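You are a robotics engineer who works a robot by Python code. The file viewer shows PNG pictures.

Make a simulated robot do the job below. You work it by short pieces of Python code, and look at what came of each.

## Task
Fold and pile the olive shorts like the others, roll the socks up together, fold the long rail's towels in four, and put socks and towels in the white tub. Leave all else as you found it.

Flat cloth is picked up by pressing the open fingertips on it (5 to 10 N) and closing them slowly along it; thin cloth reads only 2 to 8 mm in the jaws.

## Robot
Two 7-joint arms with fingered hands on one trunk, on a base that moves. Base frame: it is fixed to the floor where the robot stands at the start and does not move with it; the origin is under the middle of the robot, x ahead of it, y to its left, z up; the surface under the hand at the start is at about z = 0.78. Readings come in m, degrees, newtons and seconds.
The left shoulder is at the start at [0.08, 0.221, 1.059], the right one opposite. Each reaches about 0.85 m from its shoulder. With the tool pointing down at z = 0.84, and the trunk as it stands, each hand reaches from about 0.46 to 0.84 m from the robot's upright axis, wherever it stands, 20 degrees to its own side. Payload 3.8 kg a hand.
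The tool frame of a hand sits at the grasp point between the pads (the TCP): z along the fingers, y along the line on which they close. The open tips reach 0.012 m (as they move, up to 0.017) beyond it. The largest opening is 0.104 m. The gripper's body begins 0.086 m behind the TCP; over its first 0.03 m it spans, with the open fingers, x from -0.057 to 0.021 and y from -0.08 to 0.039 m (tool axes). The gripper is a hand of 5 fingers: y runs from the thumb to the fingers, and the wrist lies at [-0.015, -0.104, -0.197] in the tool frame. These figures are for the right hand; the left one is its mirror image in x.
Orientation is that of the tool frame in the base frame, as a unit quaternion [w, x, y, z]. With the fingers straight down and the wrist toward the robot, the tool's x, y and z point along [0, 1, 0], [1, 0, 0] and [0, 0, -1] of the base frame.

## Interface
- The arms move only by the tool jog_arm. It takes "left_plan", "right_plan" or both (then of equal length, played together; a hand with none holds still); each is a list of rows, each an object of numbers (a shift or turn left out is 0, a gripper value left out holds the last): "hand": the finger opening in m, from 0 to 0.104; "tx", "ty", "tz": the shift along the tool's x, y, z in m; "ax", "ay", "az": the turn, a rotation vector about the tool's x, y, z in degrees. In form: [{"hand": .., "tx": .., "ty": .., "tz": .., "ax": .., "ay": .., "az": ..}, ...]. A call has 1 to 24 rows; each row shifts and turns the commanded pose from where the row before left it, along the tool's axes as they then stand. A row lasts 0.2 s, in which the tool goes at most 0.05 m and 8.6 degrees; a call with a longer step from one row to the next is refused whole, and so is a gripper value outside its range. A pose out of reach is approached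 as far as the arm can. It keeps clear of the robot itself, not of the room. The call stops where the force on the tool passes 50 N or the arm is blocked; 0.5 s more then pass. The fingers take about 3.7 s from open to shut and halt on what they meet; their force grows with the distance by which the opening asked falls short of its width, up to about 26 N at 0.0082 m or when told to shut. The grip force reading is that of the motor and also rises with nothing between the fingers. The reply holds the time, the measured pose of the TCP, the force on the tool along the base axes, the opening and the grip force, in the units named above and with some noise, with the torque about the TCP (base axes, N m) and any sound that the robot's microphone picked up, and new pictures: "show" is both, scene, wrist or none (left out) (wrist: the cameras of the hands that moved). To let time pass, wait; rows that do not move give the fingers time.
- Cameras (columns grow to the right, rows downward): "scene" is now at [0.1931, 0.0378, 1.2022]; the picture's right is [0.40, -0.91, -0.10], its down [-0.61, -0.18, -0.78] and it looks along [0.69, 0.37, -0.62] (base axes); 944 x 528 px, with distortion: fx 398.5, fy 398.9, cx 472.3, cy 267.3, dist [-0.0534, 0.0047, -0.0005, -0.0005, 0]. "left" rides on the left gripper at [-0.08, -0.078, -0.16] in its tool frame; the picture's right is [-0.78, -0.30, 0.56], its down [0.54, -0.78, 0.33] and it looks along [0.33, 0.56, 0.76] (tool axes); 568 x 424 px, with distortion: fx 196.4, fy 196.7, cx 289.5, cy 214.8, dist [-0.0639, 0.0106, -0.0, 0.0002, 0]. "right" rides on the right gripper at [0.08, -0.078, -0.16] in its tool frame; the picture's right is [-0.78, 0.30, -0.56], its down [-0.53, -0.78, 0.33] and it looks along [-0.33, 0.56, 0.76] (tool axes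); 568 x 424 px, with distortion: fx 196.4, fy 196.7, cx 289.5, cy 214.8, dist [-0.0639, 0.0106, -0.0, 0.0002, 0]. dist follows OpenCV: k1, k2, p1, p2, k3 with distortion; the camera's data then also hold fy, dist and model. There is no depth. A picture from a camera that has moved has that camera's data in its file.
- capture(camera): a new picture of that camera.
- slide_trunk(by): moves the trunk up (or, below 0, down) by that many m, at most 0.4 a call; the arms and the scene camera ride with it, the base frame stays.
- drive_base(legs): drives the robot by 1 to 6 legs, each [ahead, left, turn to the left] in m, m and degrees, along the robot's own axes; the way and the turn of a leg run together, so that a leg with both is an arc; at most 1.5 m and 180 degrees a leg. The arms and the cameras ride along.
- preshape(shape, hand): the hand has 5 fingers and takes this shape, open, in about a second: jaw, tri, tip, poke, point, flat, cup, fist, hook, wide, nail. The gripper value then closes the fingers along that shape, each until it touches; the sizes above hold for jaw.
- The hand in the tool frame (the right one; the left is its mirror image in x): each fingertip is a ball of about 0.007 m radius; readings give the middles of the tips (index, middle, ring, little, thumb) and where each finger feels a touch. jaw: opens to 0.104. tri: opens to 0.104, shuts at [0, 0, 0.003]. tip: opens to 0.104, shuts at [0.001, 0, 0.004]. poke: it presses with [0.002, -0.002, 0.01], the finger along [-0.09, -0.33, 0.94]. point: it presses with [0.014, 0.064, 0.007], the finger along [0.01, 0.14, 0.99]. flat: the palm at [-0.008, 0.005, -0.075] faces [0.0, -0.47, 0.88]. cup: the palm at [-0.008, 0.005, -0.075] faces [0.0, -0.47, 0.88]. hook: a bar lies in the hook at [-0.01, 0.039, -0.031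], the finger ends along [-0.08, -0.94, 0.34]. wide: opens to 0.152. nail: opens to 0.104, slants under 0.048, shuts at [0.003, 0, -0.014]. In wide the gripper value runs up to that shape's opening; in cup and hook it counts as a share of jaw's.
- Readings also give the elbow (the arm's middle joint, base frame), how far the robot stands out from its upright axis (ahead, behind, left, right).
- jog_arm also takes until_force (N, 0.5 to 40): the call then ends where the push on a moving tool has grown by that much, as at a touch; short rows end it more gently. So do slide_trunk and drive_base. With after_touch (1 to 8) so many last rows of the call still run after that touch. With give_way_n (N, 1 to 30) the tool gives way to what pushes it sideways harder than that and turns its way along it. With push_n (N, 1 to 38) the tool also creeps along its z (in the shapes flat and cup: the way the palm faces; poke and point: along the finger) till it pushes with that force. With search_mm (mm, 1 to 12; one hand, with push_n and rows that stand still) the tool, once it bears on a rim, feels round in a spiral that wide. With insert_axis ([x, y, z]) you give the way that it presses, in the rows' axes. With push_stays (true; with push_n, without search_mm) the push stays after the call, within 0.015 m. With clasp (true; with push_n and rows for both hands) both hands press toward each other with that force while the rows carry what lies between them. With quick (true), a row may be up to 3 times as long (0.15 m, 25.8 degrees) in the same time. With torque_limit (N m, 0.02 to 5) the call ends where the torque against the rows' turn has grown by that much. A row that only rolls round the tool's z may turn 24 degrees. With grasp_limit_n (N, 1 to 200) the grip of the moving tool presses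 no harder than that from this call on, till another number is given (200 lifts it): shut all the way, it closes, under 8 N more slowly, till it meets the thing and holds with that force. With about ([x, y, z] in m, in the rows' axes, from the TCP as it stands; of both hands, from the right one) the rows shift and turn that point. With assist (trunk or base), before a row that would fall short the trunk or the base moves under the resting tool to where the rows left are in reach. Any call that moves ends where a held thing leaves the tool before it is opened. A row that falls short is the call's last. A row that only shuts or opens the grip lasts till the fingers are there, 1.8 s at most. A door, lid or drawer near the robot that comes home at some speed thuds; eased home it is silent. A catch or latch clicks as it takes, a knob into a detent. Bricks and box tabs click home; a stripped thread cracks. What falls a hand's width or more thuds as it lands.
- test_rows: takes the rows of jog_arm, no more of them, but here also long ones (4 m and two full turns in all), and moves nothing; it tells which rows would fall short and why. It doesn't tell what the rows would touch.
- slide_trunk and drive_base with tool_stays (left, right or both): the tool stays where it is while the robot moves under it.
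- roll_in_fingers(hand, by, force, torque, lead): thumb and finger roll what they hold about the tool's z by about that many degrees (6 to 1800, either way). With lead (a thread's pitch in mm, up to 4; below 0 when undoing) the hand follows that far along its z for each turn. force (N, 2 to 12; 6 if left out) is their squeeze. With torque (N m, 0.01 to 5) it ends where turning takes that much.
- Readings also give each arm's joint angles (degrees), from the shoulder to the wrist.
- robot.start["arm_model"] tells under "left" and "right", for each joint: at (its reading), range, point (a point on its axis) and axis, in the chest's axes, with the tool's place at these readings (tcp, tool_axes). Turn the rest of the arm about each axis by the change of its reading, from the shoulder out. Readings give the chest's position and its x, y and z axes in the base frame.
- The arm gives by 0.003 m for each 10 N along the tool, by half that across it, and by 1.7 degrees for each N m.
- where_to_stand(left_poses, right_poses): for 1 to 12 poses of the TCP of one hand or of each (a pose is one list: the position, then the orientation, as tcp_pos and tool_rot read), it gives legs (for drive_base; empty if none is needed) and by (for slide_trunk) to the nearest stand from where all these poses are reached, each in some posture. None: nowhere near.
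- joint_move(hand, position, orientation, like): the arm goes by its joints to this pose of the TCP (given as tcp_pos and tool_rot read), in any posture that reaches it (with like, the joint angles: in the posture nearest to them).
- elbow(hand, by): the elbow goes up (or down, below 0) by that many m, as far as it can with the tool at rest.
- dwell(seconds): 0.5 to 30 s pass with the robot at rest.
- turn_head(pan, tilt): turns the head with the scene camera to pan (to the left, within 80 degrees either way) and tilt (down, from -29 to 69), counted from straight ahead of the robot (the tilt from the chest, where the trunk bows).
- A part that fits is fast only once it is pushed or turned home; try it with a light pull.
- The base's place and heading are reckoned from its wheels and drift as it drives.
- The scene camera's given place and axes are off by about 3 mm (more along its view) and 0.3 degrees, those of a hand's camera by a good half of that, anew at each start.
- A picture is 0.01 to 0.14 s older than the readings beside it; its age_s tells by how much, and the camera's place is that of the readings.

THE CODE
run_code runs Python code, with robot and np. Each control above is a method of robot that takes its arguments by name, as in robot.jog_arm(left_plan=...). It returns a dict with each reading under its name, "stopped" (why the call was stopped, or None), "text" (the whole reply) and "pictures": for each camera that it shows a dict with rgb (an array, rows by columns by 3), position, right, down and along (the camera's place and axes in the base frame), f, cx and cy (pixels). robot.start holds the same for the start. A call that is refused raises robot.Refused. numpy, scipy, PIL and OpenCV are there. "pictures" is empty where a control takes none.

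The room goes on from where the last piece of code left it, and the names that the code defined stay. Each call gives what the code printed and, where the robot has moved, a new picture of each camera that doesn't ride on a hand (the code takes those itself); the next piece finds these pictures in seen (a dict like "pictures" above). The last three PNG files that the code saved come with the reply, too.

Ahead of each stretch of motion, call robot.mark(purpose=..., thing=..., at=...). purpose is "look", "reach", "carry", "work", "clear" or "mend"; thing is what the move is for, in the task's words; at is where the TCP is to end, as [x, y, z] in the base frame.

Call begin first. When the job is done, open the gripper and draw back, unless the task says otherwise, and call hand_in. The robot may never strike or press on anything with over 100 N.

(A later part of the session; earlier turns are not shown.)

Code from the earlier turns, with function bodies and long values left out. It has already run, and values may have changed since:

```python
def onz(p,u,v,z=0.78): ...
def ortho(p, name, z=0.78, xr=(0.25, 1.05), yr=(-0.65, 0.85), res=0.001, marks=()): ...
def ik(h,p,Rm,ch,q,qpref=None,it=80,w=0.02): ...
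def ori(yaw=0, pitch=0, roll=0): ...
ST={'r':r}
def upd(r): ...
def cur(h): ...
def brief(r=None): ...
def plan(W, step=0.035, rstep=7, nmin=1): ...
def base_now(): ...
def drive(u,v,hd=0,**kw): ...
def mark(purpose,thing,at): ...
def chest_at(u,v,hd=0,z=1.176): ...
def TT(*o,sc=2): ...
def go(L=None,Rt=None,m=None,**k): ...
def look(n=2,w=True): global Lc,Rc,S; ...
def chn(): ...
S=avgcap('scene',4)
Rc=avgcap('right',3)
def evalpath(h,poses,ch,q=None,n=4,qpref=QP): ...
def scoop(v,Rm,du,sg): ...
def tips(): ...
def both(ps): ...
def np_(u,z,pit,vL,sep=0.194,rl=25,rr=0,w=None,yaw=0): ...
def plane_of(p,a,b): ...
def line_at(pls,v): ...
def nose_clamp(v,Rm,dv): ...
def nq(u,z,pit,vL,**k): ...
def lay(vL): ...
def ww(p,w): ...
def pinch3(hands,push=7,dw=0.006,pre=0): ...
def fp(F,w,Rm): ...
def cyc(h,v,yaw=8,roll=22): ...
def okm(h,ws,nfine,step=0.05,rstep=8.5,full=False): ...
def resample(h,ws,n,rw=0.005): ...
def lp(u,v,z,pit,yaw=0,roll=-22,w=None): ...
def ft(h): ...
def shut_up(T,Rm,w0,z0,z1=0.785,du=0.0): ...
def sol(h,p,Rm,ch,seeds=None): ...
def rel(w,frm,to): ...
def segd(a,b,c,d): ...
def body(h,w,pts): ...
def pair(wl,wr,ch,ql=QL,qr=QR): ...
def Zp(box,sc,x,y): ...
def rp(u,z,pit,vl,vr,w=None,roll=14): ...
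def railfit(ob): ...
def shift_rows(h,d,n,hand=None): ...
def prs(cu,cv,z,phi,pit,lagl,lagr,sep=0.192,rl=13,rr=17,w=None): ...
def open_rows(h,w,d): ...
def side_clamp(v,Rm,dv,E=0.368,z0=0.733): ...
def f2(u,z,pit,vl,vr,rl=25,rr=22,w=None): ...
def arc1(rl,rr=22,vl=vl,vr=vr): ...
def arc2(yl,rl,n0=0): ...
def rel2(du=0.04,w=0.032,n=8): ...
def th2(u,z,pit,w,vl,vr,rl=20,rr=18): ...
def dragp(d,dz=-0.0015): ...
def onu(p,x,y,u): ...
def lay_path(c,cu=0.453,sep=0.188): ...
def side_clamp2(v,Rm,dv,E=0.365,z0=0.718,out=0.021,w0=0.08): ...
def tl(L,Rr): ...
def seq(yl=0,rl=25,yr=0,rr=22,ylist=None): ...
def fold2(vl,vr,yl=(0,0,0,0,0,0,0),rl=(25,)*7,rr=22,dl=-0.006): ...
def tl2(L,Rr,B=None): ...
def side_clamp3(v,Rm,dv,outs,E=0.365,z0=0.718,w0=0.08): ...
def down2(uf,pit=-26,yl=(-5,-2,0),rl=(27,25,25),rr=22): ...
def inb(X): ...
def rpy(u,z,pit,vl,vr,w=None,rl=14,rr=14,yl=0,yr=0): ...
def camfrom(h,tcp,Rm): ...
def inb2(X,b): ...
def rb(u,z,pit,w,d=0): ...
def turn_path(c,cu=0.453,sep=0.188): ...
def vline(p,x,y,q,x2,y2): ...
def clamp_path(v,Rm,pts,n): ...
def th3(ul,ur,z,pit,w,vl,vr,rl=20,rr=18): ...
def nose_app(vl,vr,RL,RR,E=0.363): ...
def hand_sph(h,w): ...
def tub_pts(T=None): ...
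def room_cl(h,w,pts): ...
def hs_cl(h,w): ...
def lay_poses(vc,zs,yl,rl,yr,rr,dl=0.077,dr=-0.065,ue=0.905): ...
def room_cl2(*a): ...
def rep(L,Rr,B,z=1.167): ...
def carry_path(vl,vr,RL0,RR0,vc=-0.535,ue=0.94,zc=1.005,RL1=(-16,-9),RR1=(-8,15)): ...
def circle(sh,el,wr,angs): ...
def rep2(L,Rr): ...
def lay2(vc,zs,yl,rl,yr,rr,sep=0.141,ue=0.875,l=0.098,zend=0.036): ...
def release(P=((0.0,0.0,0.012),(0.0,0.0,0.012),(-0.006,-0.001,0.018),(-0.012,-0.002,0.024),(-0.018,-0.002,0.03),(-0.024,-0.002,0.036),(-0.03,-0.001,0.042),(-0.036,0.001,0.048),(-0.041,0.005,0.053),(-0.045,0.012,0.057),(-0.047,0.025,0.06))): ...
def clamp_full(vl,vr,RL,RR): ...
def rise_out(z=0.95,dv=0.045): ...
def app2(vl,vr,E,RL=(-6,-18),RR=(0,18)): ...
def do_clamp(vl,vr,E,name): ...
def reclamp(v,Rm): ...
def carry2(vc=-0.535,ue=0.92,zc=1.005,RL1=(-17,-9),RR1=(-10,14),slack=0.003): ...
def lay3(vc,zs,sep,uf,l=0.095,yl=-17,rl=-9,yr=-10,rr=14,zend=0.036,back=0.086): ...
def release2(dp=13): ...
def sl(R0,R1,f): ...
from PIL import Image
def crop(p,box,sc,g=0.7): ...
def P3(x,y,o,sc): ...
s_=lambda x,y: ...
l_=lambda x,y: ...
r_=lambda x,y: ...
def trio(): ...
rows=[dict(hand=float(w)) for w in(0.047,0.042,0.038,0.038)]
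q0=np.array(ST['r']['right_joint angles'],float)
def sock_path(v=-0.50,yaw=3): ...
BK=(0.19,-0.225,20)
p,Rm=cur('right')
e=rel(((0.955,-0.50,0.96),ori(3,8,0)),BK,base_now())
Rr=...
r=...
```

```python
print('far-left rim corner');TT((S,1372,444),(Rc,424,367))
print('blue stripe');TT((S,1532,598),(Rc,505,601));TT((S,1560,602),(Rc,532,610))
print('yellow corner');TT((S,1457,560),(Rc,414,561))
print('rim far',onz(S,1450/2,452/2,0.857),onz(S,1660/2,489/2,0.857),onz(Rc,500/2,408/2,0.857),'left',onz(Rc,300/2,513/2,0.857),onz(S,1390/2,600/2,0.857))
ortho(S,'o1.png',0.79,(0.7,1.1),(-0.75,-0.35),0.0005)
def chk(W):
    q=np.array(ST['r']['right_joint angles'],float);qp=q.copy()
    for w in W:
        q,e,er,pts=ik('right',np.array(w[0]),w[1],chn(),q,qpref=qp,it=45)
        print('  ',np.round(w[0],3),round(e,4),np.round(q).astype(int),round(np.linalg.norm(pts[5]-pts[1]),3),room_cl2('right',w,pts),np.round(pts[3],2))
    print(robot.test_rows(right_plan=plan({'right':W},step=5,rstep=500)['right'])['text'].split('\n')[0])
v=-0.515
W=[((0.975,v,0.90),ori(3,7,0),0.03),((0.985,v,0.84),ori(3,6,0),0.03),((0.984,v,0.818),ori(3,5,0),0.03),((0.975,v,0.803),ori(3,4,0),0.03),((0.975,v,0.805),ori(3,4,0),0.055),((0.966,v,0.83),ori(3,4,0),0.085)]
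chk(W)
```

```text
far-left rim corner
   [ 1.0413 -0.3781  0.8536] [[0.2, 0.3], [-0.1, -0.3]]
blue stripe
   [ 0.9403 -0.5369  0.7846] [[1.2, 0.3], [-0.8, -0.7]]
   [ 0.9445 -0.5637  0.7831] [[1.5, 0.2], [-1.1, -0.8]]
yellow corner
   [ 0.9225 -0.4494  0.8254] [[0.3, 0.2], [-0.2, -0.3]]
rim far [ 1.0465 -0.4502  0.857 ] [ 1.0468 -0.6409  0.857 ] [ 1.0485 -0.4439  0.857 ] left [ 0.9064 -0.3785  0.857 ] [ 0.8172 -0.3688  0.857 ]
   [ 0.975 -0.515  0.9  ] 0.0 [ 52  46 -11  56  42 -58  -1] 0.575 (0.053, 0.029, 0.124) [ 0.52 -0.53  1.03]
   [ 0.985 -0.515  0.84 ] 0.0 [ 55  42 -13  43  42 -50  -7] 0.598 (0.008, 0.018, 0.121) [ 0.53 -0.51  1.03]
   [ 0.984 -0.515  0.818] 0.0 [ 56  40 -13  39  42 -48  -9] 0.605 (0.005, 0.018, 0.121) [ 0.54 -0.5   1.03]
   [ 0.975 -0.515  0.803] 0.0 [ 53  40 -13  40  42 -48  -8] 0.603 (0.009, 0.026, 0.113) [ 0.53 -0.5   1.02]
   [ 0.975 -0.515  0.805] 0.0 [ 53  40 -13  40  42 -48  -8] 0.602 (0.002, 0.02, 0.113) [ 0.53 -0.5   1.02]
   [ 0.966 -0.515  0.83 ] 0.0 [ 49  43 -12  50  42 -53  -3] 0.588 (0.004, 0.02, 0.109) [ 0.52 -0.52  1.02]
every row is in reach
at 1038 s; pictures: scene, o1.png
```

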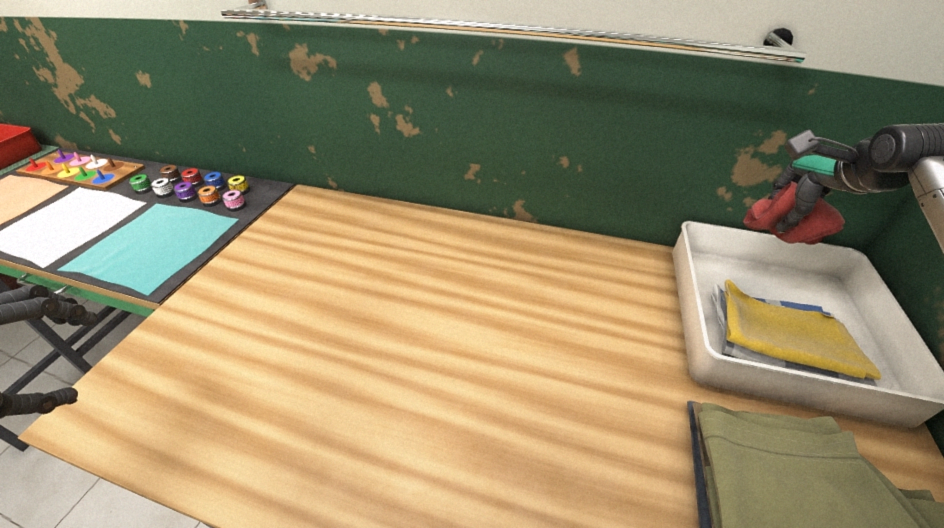

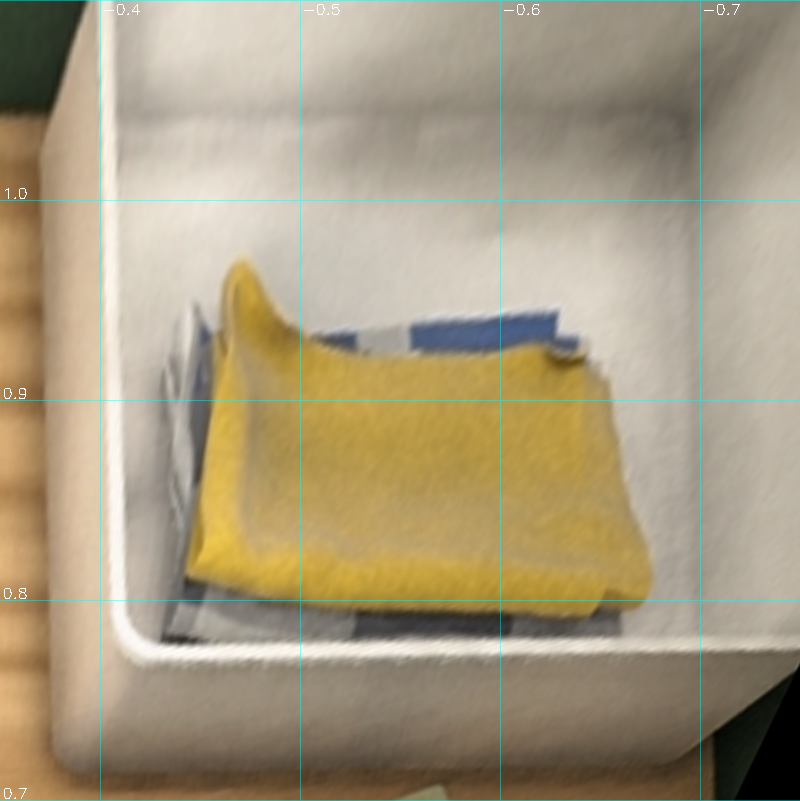

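```python
v=-0.515
r=go(None,[((0.972,v+0.006,0.905),ori(3,7,0)),((0.983,v,0.85),ori(3,6,0))],m=('carry','socks',(0.975,v,0.8)),step=0.02)
r=go(None,[((0.984,v,0.826),ori(3,5,0)),((0.980,v,0.81),ori(3,4,0)),((0.974,v,0.799),ori(3,3,0))],step=0.006,until_force=3)
print(r['stopped'],ft('right'));look(4)
a=crop(S,(690,190,900,370),4);c=crop(Rc,(170,130,410,380),3)
W=Image.new('RGB',(1570,750));W.paste(a,(0,0));W.paste(c,(850,0));W.save('c1.png')
```

```text
left [0.4089 0.277  0.9908] z [ 0.59 -0.05 -0.8 ] y [0.79 0.23 0.57] F [ 0.3572  1.2539 -0.2   ] w 0.0588 g 0.0 q [86, 132, -100, 140, -9, 5, 99] elb [-0.09  0.19  1.19]
right [ 0.9832 -0.515   0.8494] z [ 0.1   0.01 -0.99] y [0.99 0.05 0.1 ] F [-0.1388 -0.3752  0.    ] w 0.023 g 0.6 q [54, 43, -12, 46, 41, -52, -5] elb [ 0.53 -0.51  1.03]
t 1040.1 base [ 0.177  -0.1985] 19.6 chest z 1.1653
left [0.4086 0.2771 0.9907] z [ 0.59 -0.05 -0.8 ] y [0.79 0.23 0.57] F [ 0.3225  1.1602 -0.2   ] w 0.0588 g 0.0 q [86, 132, -100, 140, -9, 5, 99] elb [-0.09  0.19  1.19]
right [ 0.9746 -0.5152  0.8004] z [ 0.06 -0.   -1.  ] y [1.   0.06 0.06] F [-0.0591  0.1285  0.7   ] w 0.023 g 0.6 q [54, 40, -13, 39, 42, -48, -9] elb [ 0.53 -0.5   1.02]
t 1043.0 base [ 0.177  -0.1985] 19.6 chest z 1.1653
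None [[ 0.9927 -0.5083  0.7974]
 [ 0.994  -0.5254  0.7981]
 [ 0.9893 -0.5426  0.8008]
 [ 0.9912 -0.5559  0.8136]
 [ 0.9536 -0.5169  0.7958]]
at 1043 s; pictures: scene, l.png, r.png, c1.png
```

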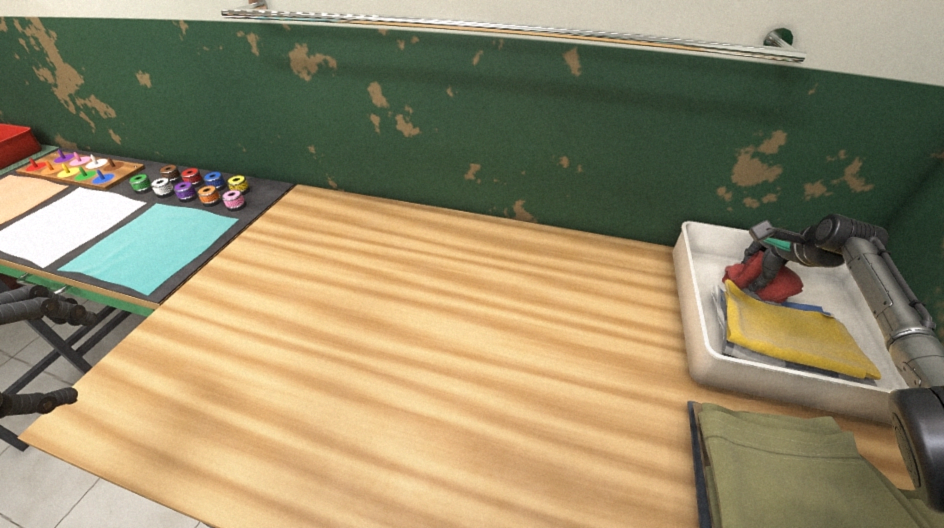

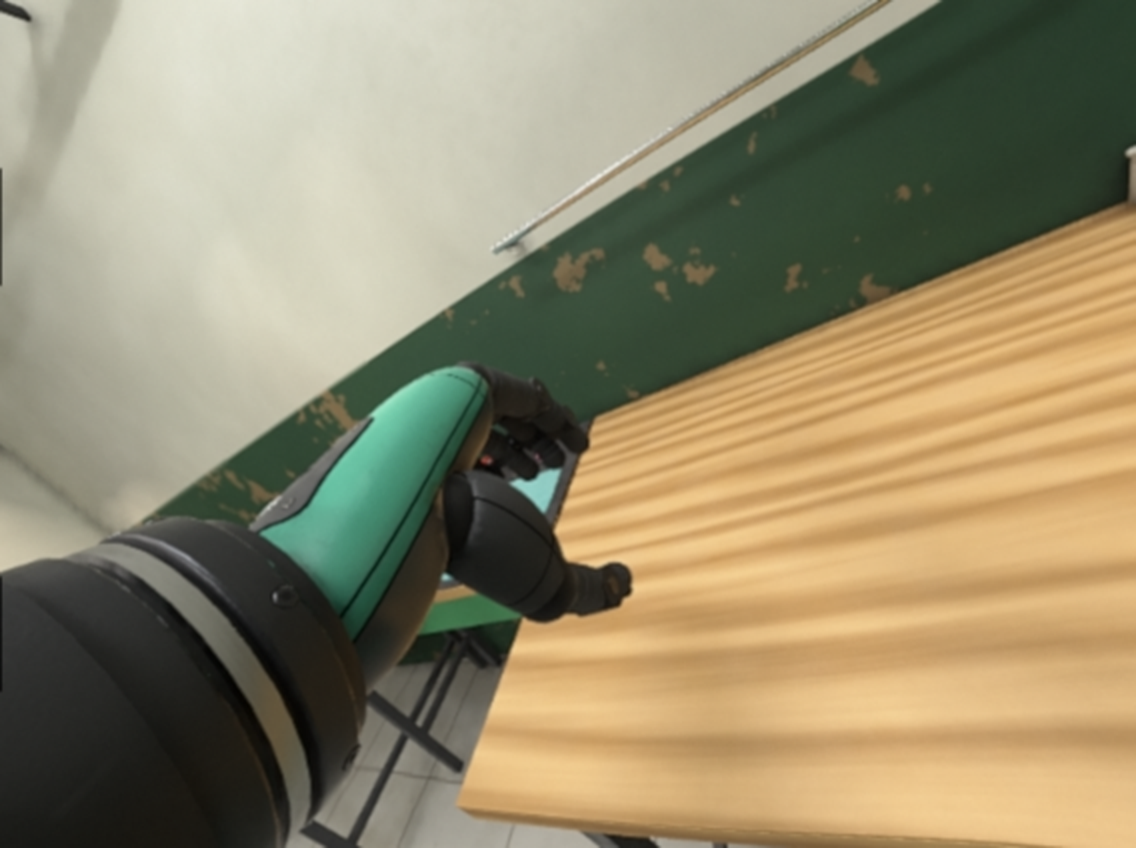

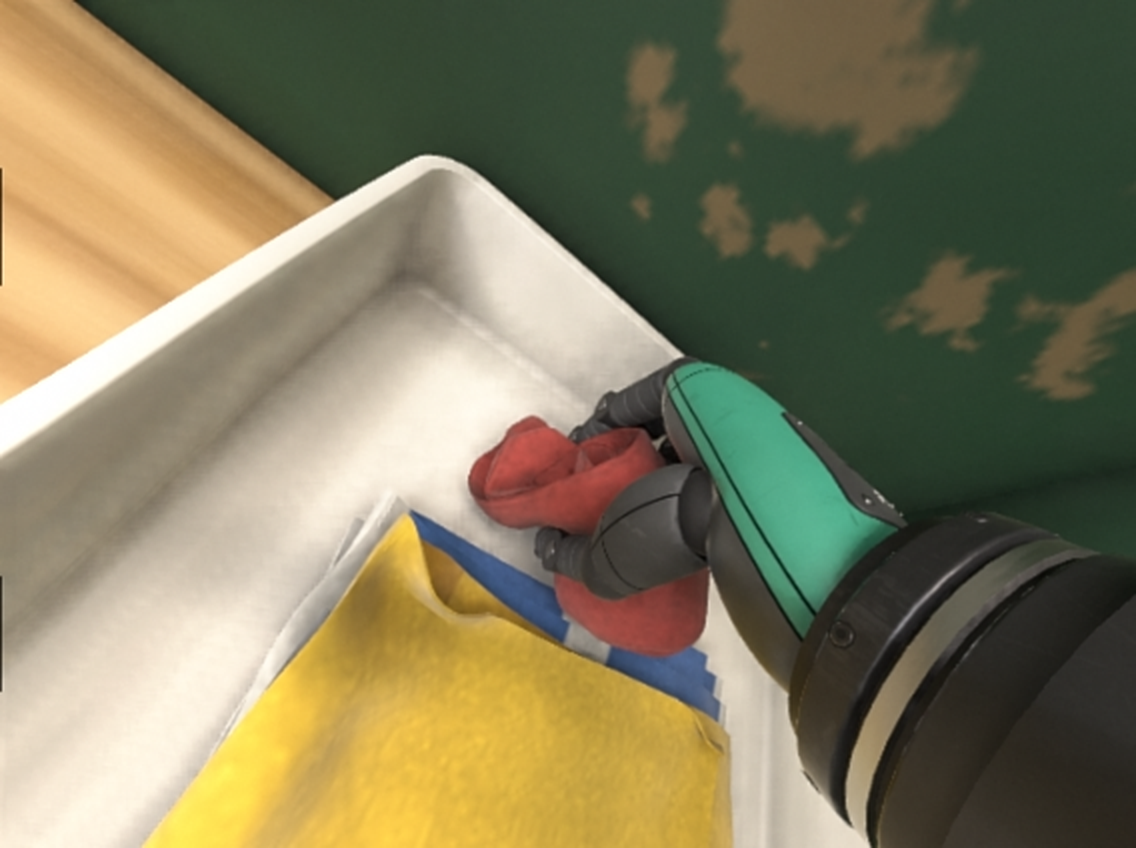

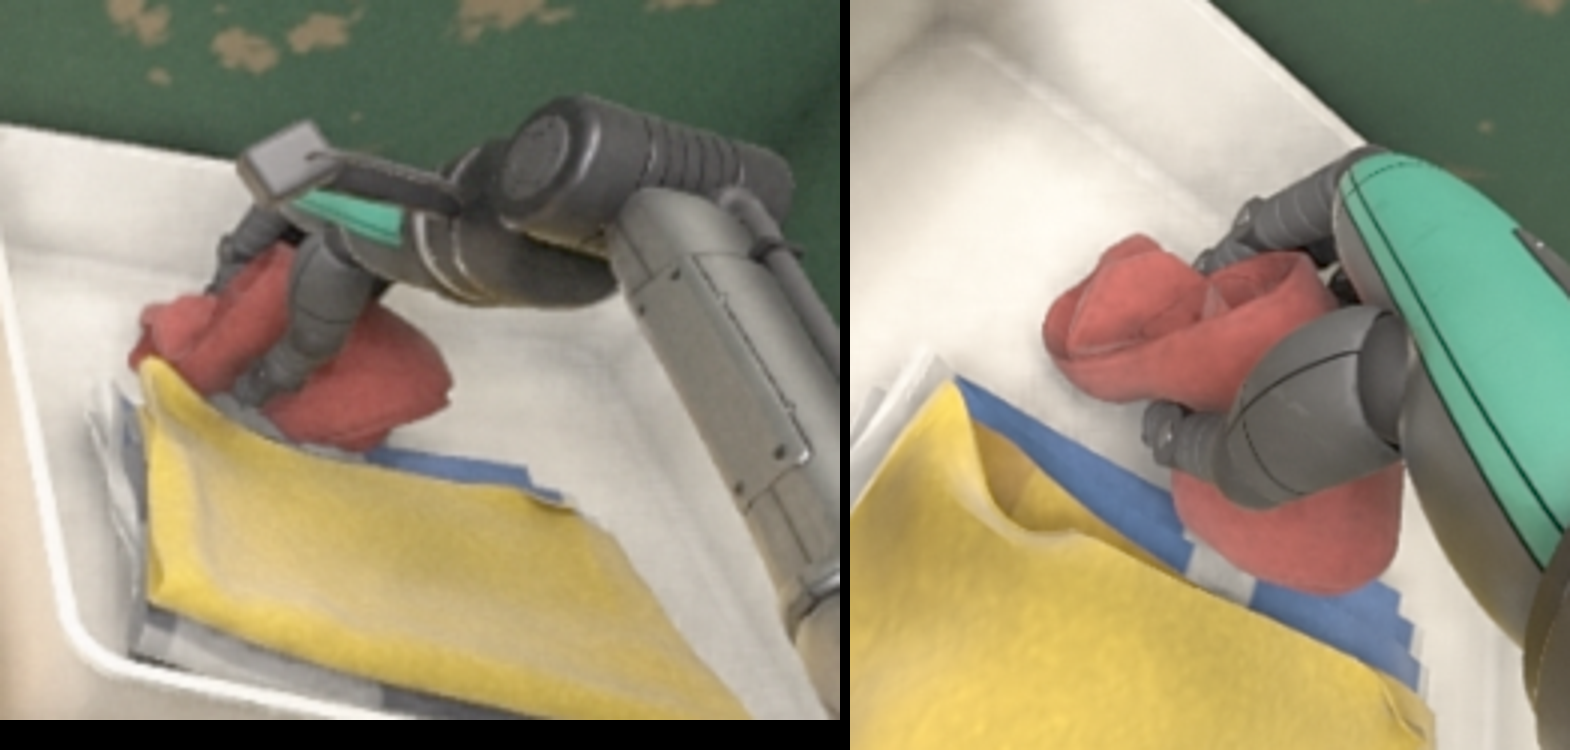

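```python
p,Rm=cur('right')
W=[(p+np.array([0.0005,0,-0.001]),Rm,0.035),(p+np.array([0.001,0,-0.002]),Rm,0.04),(p+np.array([0.001,0,-0.002]),Rm,0.045),(p+np.array([0.001,0,-0.001]),Rm,0.05),(p+np.array([0.001,0,0.001]),Rm,0.055),(p+np.array([0.0,0,0.003]),Rm,0.06),(p+np.array([-0.001,0,0.007]),Rm,0.065),(p+np.array([-0.003,0,0.012]),Rm,0.07),(p+np.array([-0.005,0,0.017]),Rm,0.075),(p+np.array([-0.007,0,0.022]),Rm,0.08),(p+np.array([-0.009,0,0.027]),Rm,0.085)]
r=go(None,W,m=('clear','socks'));print(r['stopped'],ft('right'))
def duo():
    look(5)
    a=crop(S,(690,190,900,370),4);c=crop(Rc,(170,130,410,380),3)
    W=Image.new('RGB',(1570,750));W.paste(a,(0,0));W.paste(c,(850,0));W.save('c1.png')
duo()
```

```text
left [0.4086 0.277  0.9908] z [ 0.59 -0.05 -0.8 ] y [0.79 0.23 0.57] F [ 0.2287  1.1949 -0.1   ] w 0.0588 g 0.0 q [86, 132, -100, 140, -9, 5, 99] elb [-0.09  0.19  1.19]
right [ 0.9648 -0.5155  0.8272] z [ 0.06 -0.   -1.  ] y [1.   0.05 0.06] F [-0.0347 -0.0938 -0.2   ] w 0.0832 g 0.1 q [49, 43, -12, 49, 42, -54, -4] elb [ 0.52 -0.52  1.02]
t 1046.1 base [ 0.177  -0.1985] 19.6 chest z 1.1653
None [[ 1.0137 -0.5068  0.8257]
 [ 1.0139 -0.5235  0.8258]
 [ 1.0161 -0.5397  0.8297]
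 [ 1.0148 -0.555   0.8456]
 [ 0.9147 -0.518   0.8212]]
at 1046 s; pictures: scene, l.png, r.png, c1.png
```

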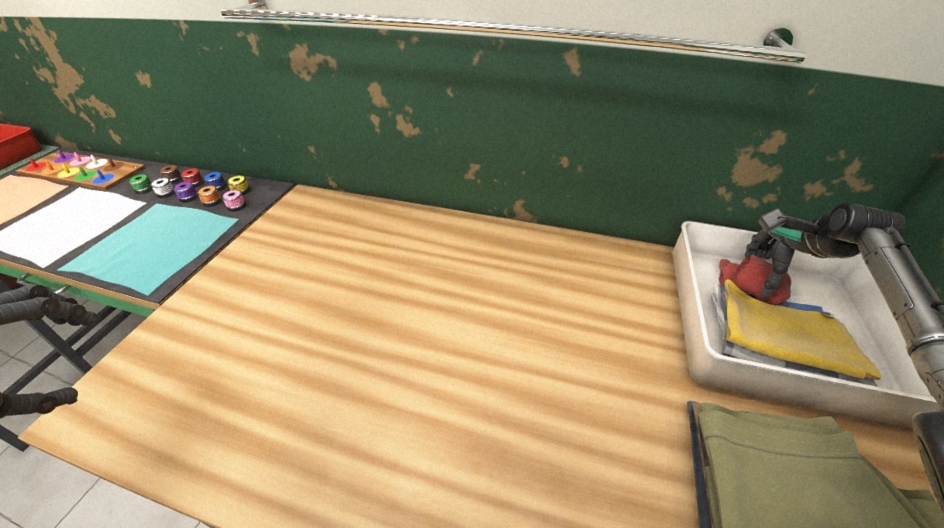

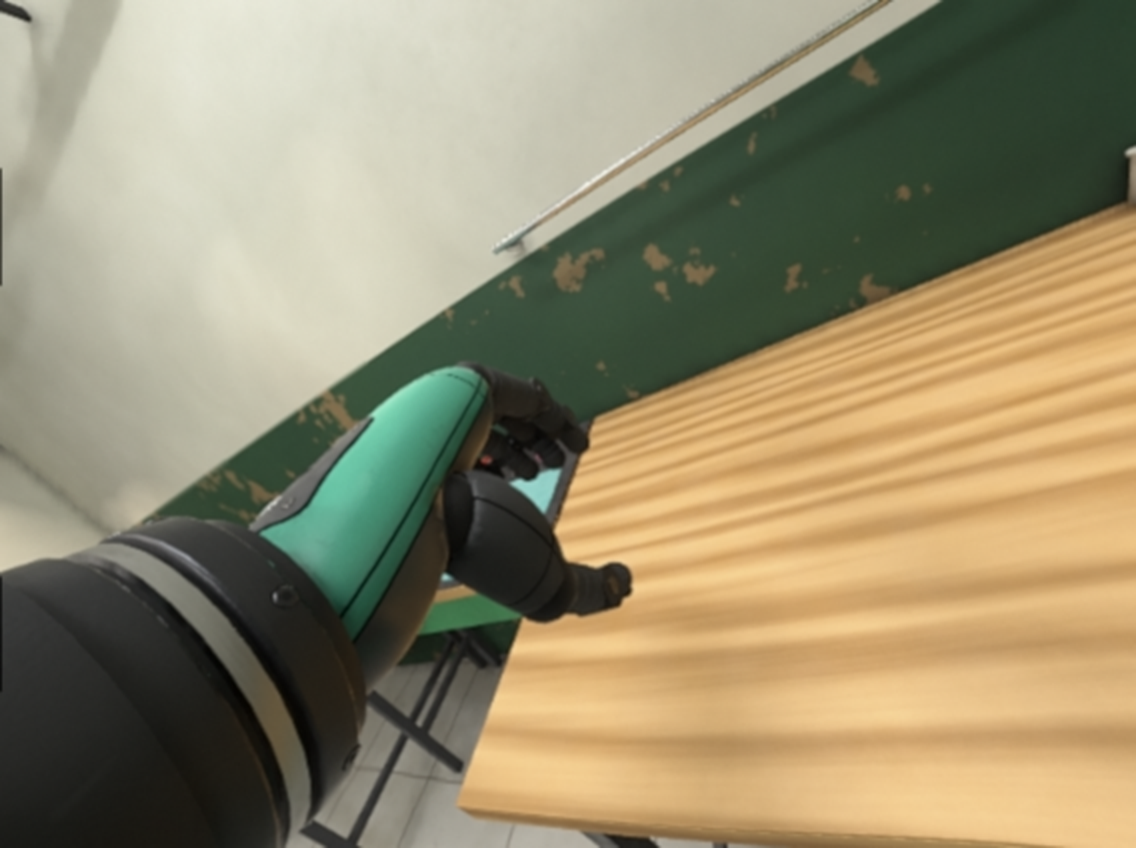

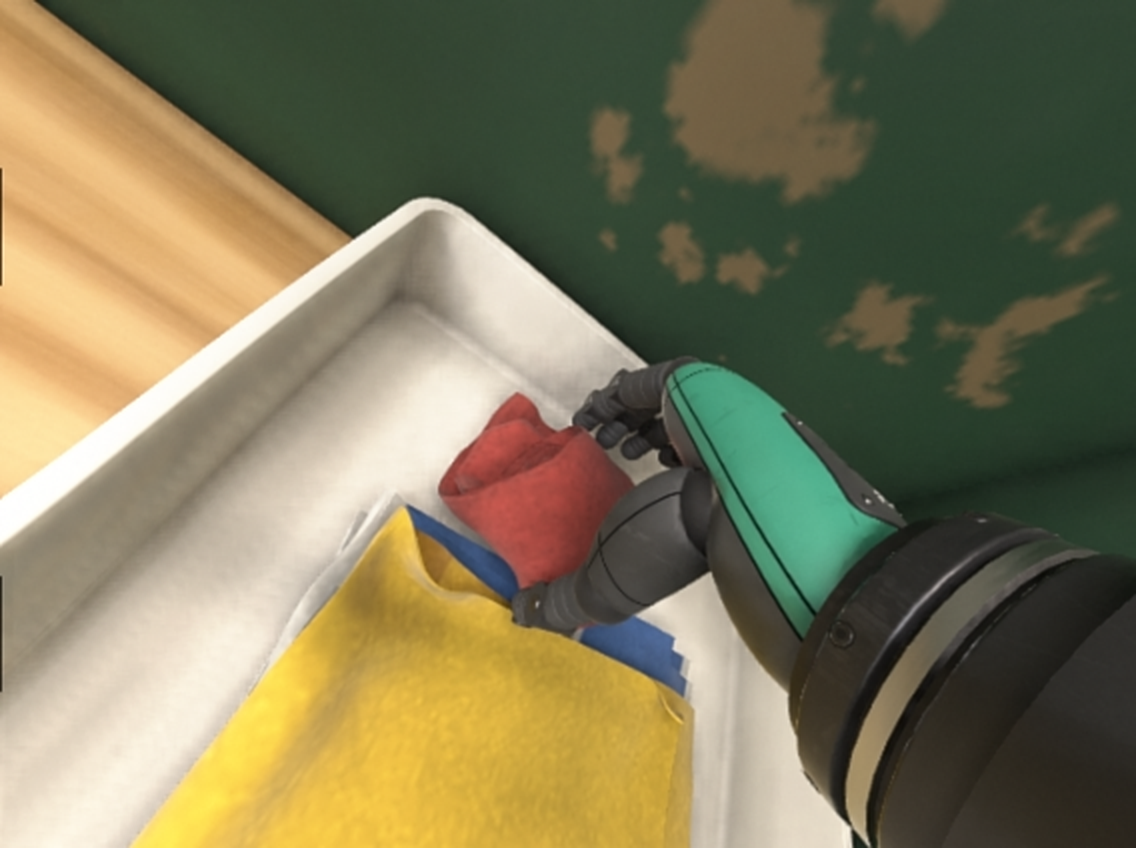

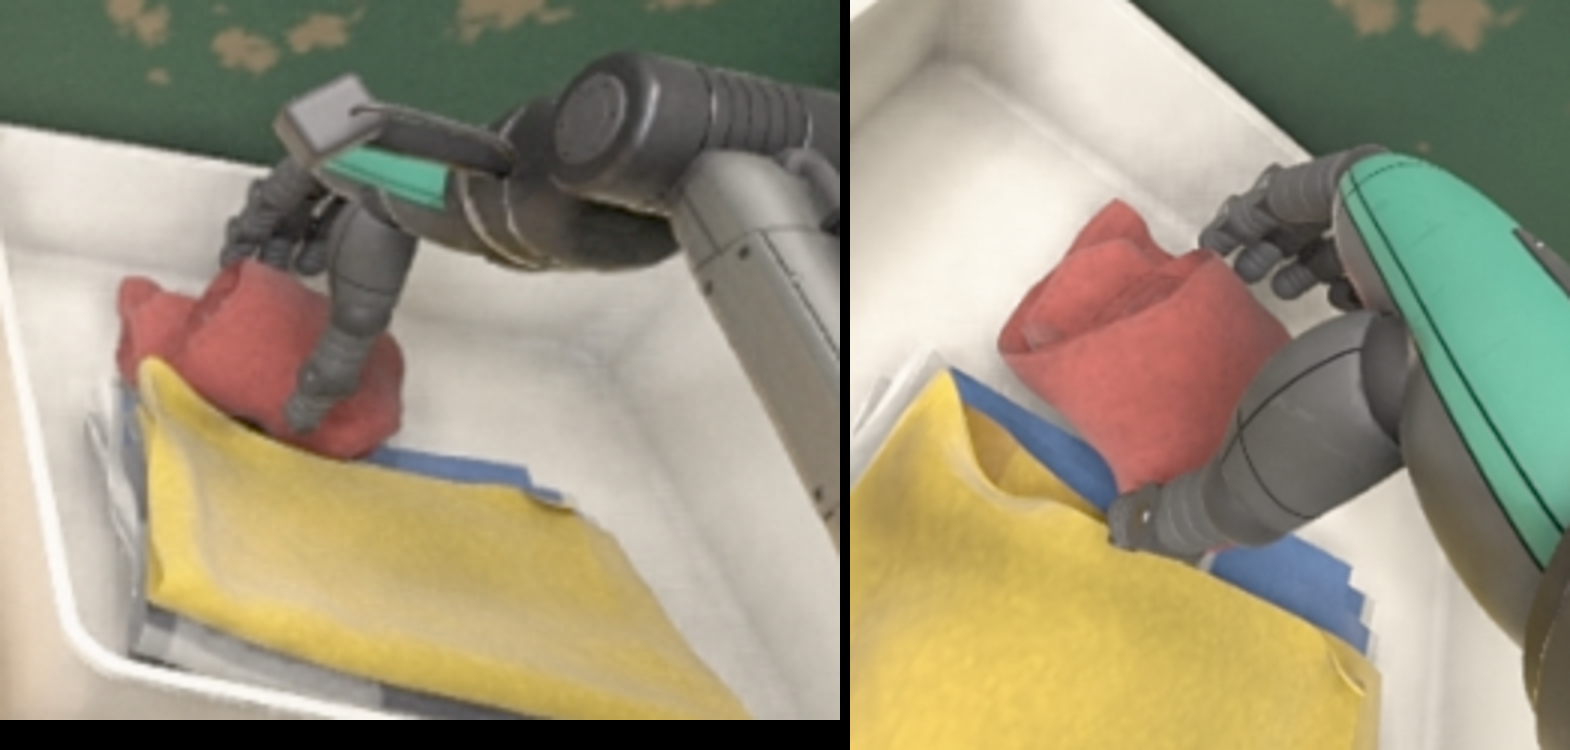

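```python
p,Rm=cur('right')
W=[(p+np.array([0,0,0.035]),Rm,0.088),(p+np.array([-0.012,0,0.08]),Rm,0.088),((0.90,-0.535,0.955),ori(3,5,0),0.088),((0.84,-0.55,0.975),ori(3,6,0),0.088)]
chk(W)
r=go(None,W,m=('clear','socks'),step=0.025);print(r['stopped']);look(10)
a=crop(S,(660,190,944,450),4);a.save('c1.png');c=crop(Rc,(90,130,400,424),4);c.save('c2.png')
```

```text
[ 0.965 -0.516  0.862] 0.0 [ 51  45 -11  53  41 -58  -2] 0.581 (0.019, 0.02, 0.117) [ 0.52 -0.52  1.03]
   [ 0.953 -0.516  0.907] 0.0 [ 49  48 -10  62  42 -65   1] 0.563 (0.055, 0.032, 0.123) [ 0.51 -0.54  1.03]
   [ 0.9   -0.535  0.955] 0.0 [ 34  58   1  81  48 -71   8] 0.51 (0.126, 0.084, 0.124) [ 0.47 -0.59  1.03]
   [ 0.84  -0.55   0.975] 0.0 [ 15  56  23  97  48 -78   8] 0.456 (0.12, 0.068, 0.1) [ 0.43 -0.61  1.01]
every row is in reach
left [0.4087 0.277  0.9908] z [ 0.59 -0.05 -0.8 ] y [0.79 0.23 0.57] F [ 0.1941  1.1011 -0.1   ] w 0.0588 g 0.0 q [86, 132, -100, 140, -9, 5, 99] elb [-0.09  0.19  1.19]
right [ 0.8407 -0.5499  0.9754] z [ 0.1   0.   -0.99] y [0.99 0.05 0.1 ] F [-0.4098  0.045  -0.1   ] w 0.0868 g 0.0 q [10, 62, 22, 97, 53, -73, 12] elb [ 0.42 -0.63  1.03]
t 1048.6 base [ 0.177  -0.1985] 19.6 chest z 1.1649
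None
at 1049 s; pictures: scene, r.png, c1.png, c2.png
```

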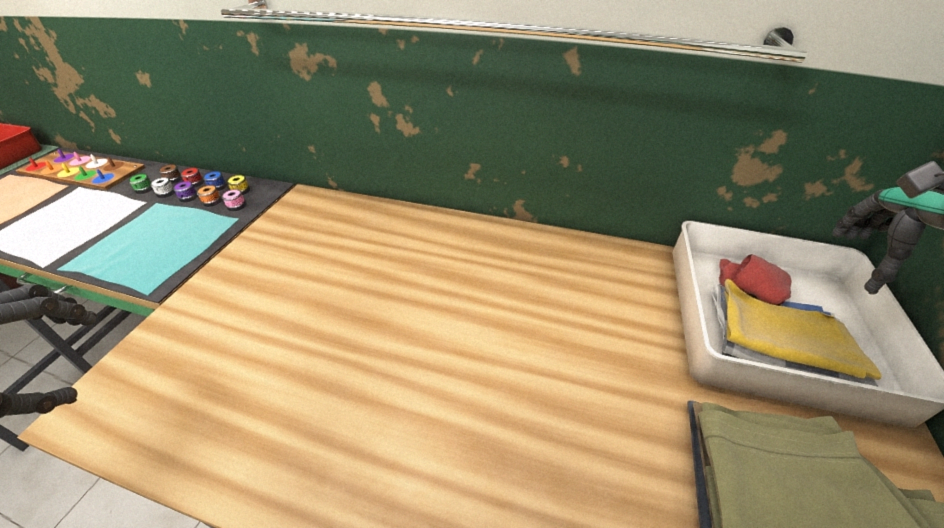

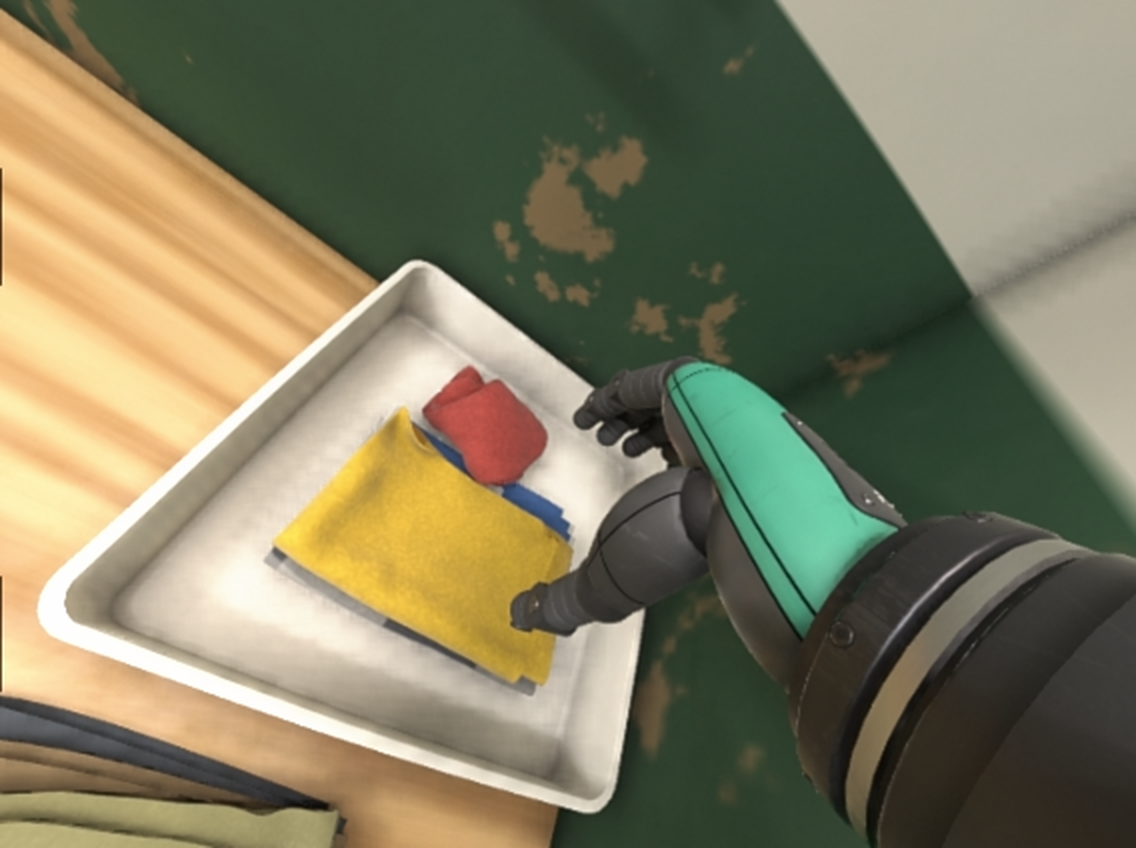

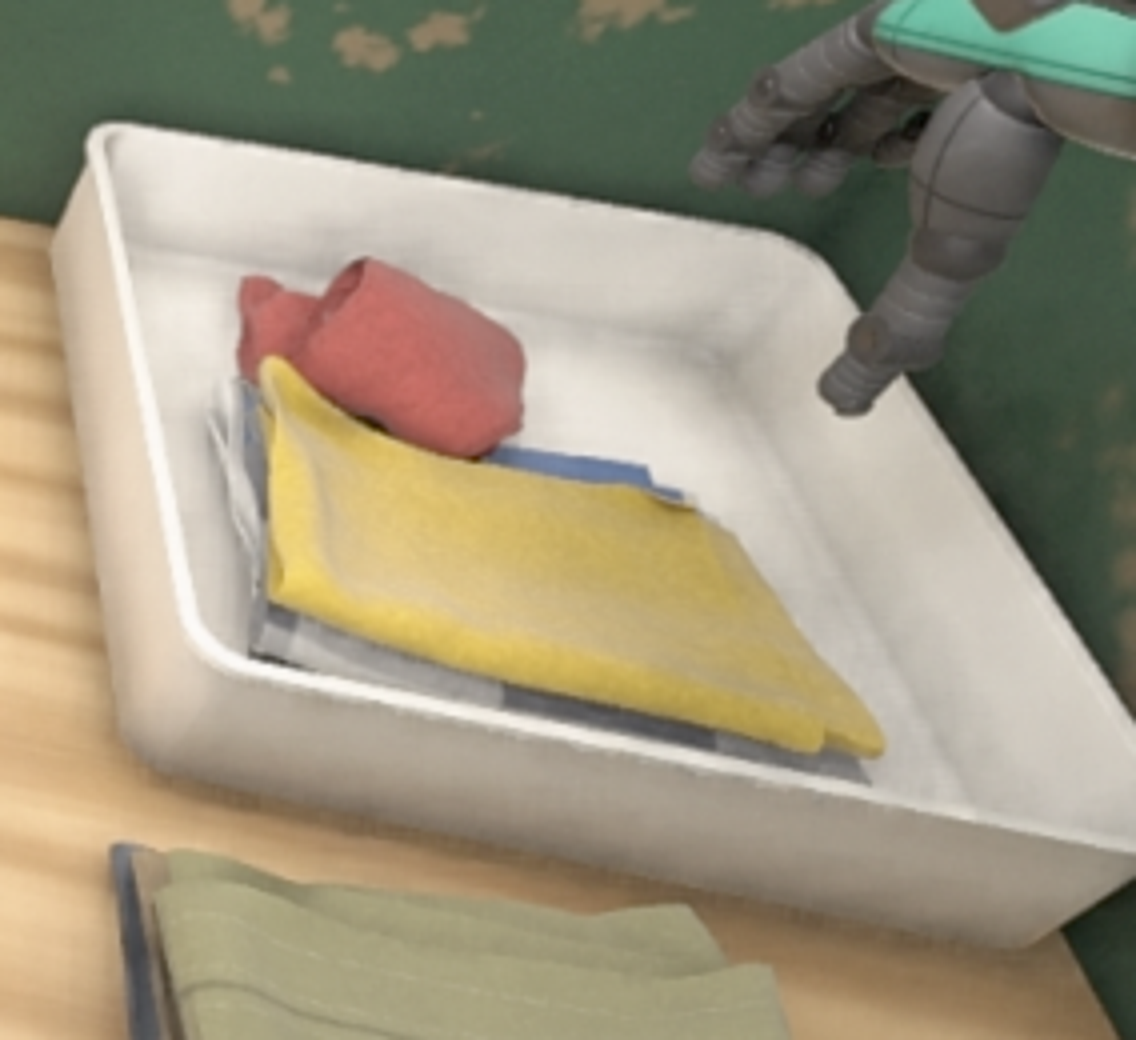

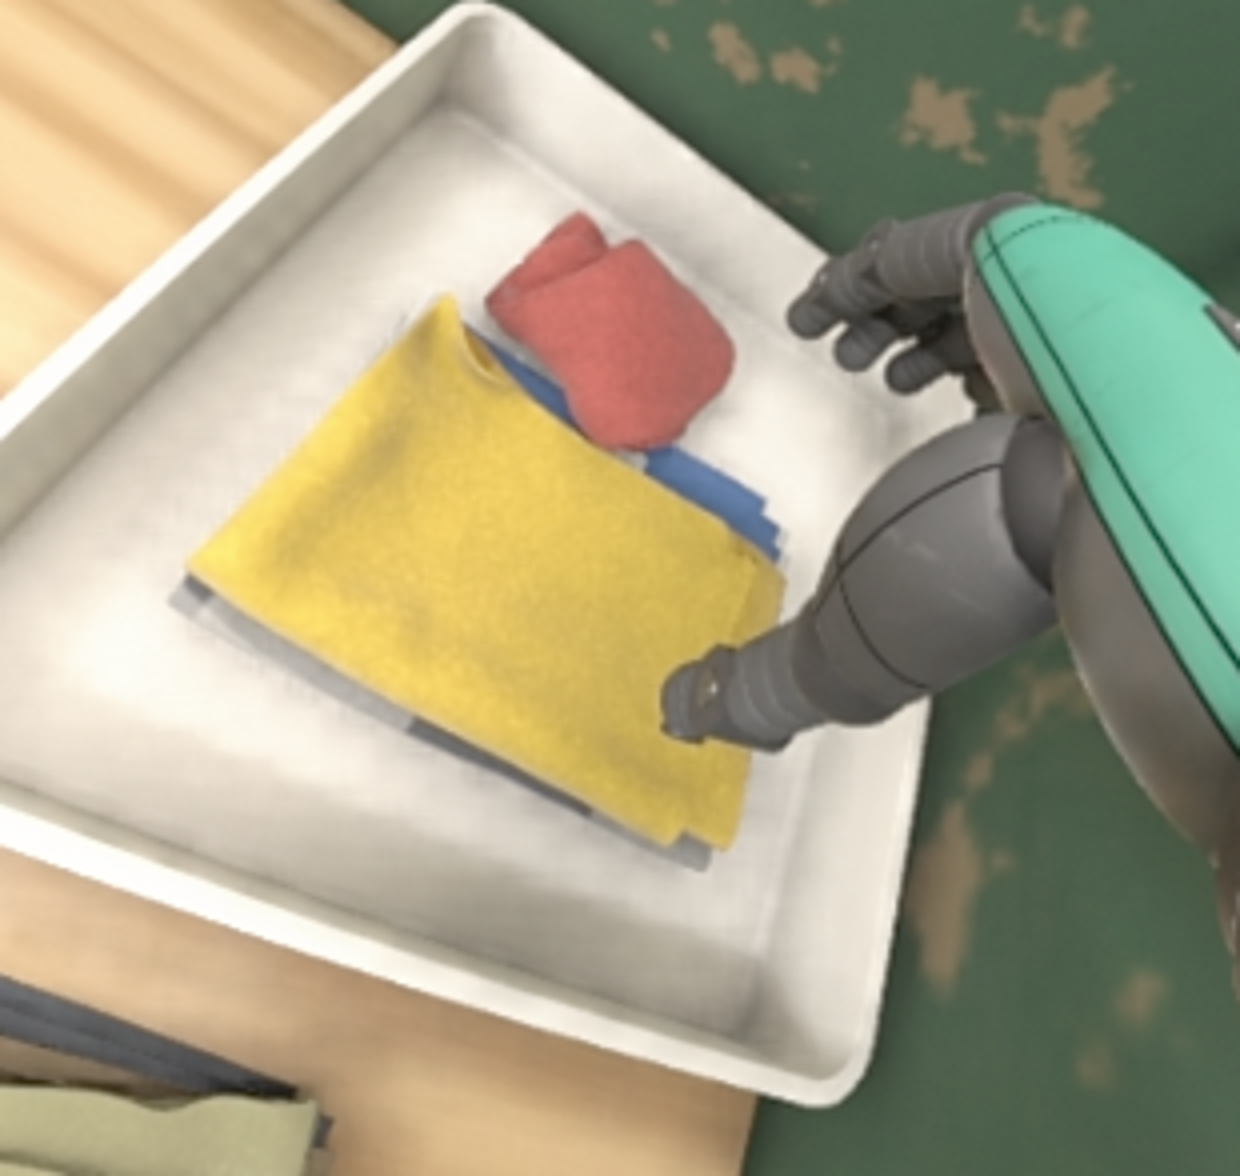

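```python
W=[((0.77,-0.49,1.0),ori(6,16,4),0.088),((0.70,-0.40,1.01),ori(10,26,8),0.088)]
chk(W)
r=go(None,W,m=('clear','socks'),step=0.035);print(r['stopped'])
mark('clear','socks',(0.42,-0.36,1.01))
r=drive(-0.03,0.02,-4);print(r['stopped']);brief();look(8)
print(r['text'][-500:])
```

```text
[ 0.77 -0.49  1.  ] 0.0 [ -4  47  39 122  50 -75  14] 0.353 (0.118, 0.067, 0.077) [ 0.36 -0.61  0.97]
   [ 0.7  -0.4   1.01] 0.0083 [-13  34  40 142  46 -69  17] 0.26 (0.131, 0.095, 0.085) [ 0.3  -0.58  0.94]
every row is in reach
left [0.4087 0.2768 0.9908] z [ 0.59 -0.05 -0.8 ] y [0.79 0.23 0.57] F [0.2287 1.1949 0.    ] w 0.0588 g 0.1 q [86, 132, -100, 140, -9, 5, 99] elb [-0.09  0.19  1.19]
right [ 0.7015 -0.4012  1.0101] z [ 0.4   0.22 -0.89] y [0.89 0.15 0.44] F [-0.1876  0.0694 -0.8   ] w 0.0868 g 0.0 q [-13, 32, 40, 144, 45, -70, 16] elb [ 0.3  -0.57  0.93]
t 1050.6 base [ 0.177  -0.1985] 19.6 chest z 1.1649
None
None
left [0.3693 0.3602 0.9909] z [ 0.52 -0.29 -0.8 ] y [ 0.81 -0.11  0.57] F [0.7915 0.9867 0.    ] w 0.0588 g 0.0 q [86, 132, -100, 140, -9, 5, 99] elb [-0.13  0.48  1.19]
right [ 0.3613 -0.3782  1.0104] z [ 0.45  0.03 -0.89] y [ 0.87 -0.22  0.44] F [-0.4689  0.1735 -0.5   ] w 0.0868 g 0.1 q [-13, 32, 40, 144, 45, -70, 16] elb [-0.08 -0.37  0.93]
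t 1053.6 base [-0.0287  0.0186] -4.0 chest z 1.1648
0033], [-0.0264, 0.0524, -0.0001], [-0.0433, 0.0523, -0.0161], [0.0003, -0.0522, 0.0025]]
right_joint angles: [-12.9, 31.6, 40.2, 144.0, 44.7, -70.0, 16.4]
right_elbow: [0.0579, -0.373, 0.928]
trunk travel left (down, up): [-0.237, 0.219]
robot x, y, heading: [-0.0334, 0.0075, 16.3]
stands out: [0.48, 0.37, 0.52, 0.46]
chest position: [-0.0306, 0.0091, 1.1648]
chest axes: [[0.9532, 0.2748, -0.1264], [-0.2771, 0.9608, -0.0007], [0.1212, 0.0357, 0.992]]
head pan, tilt: [-3.1, 34.8]
stops so far: 4
at 1054 s; pictures: scene, s.png, l.png, r.png
```

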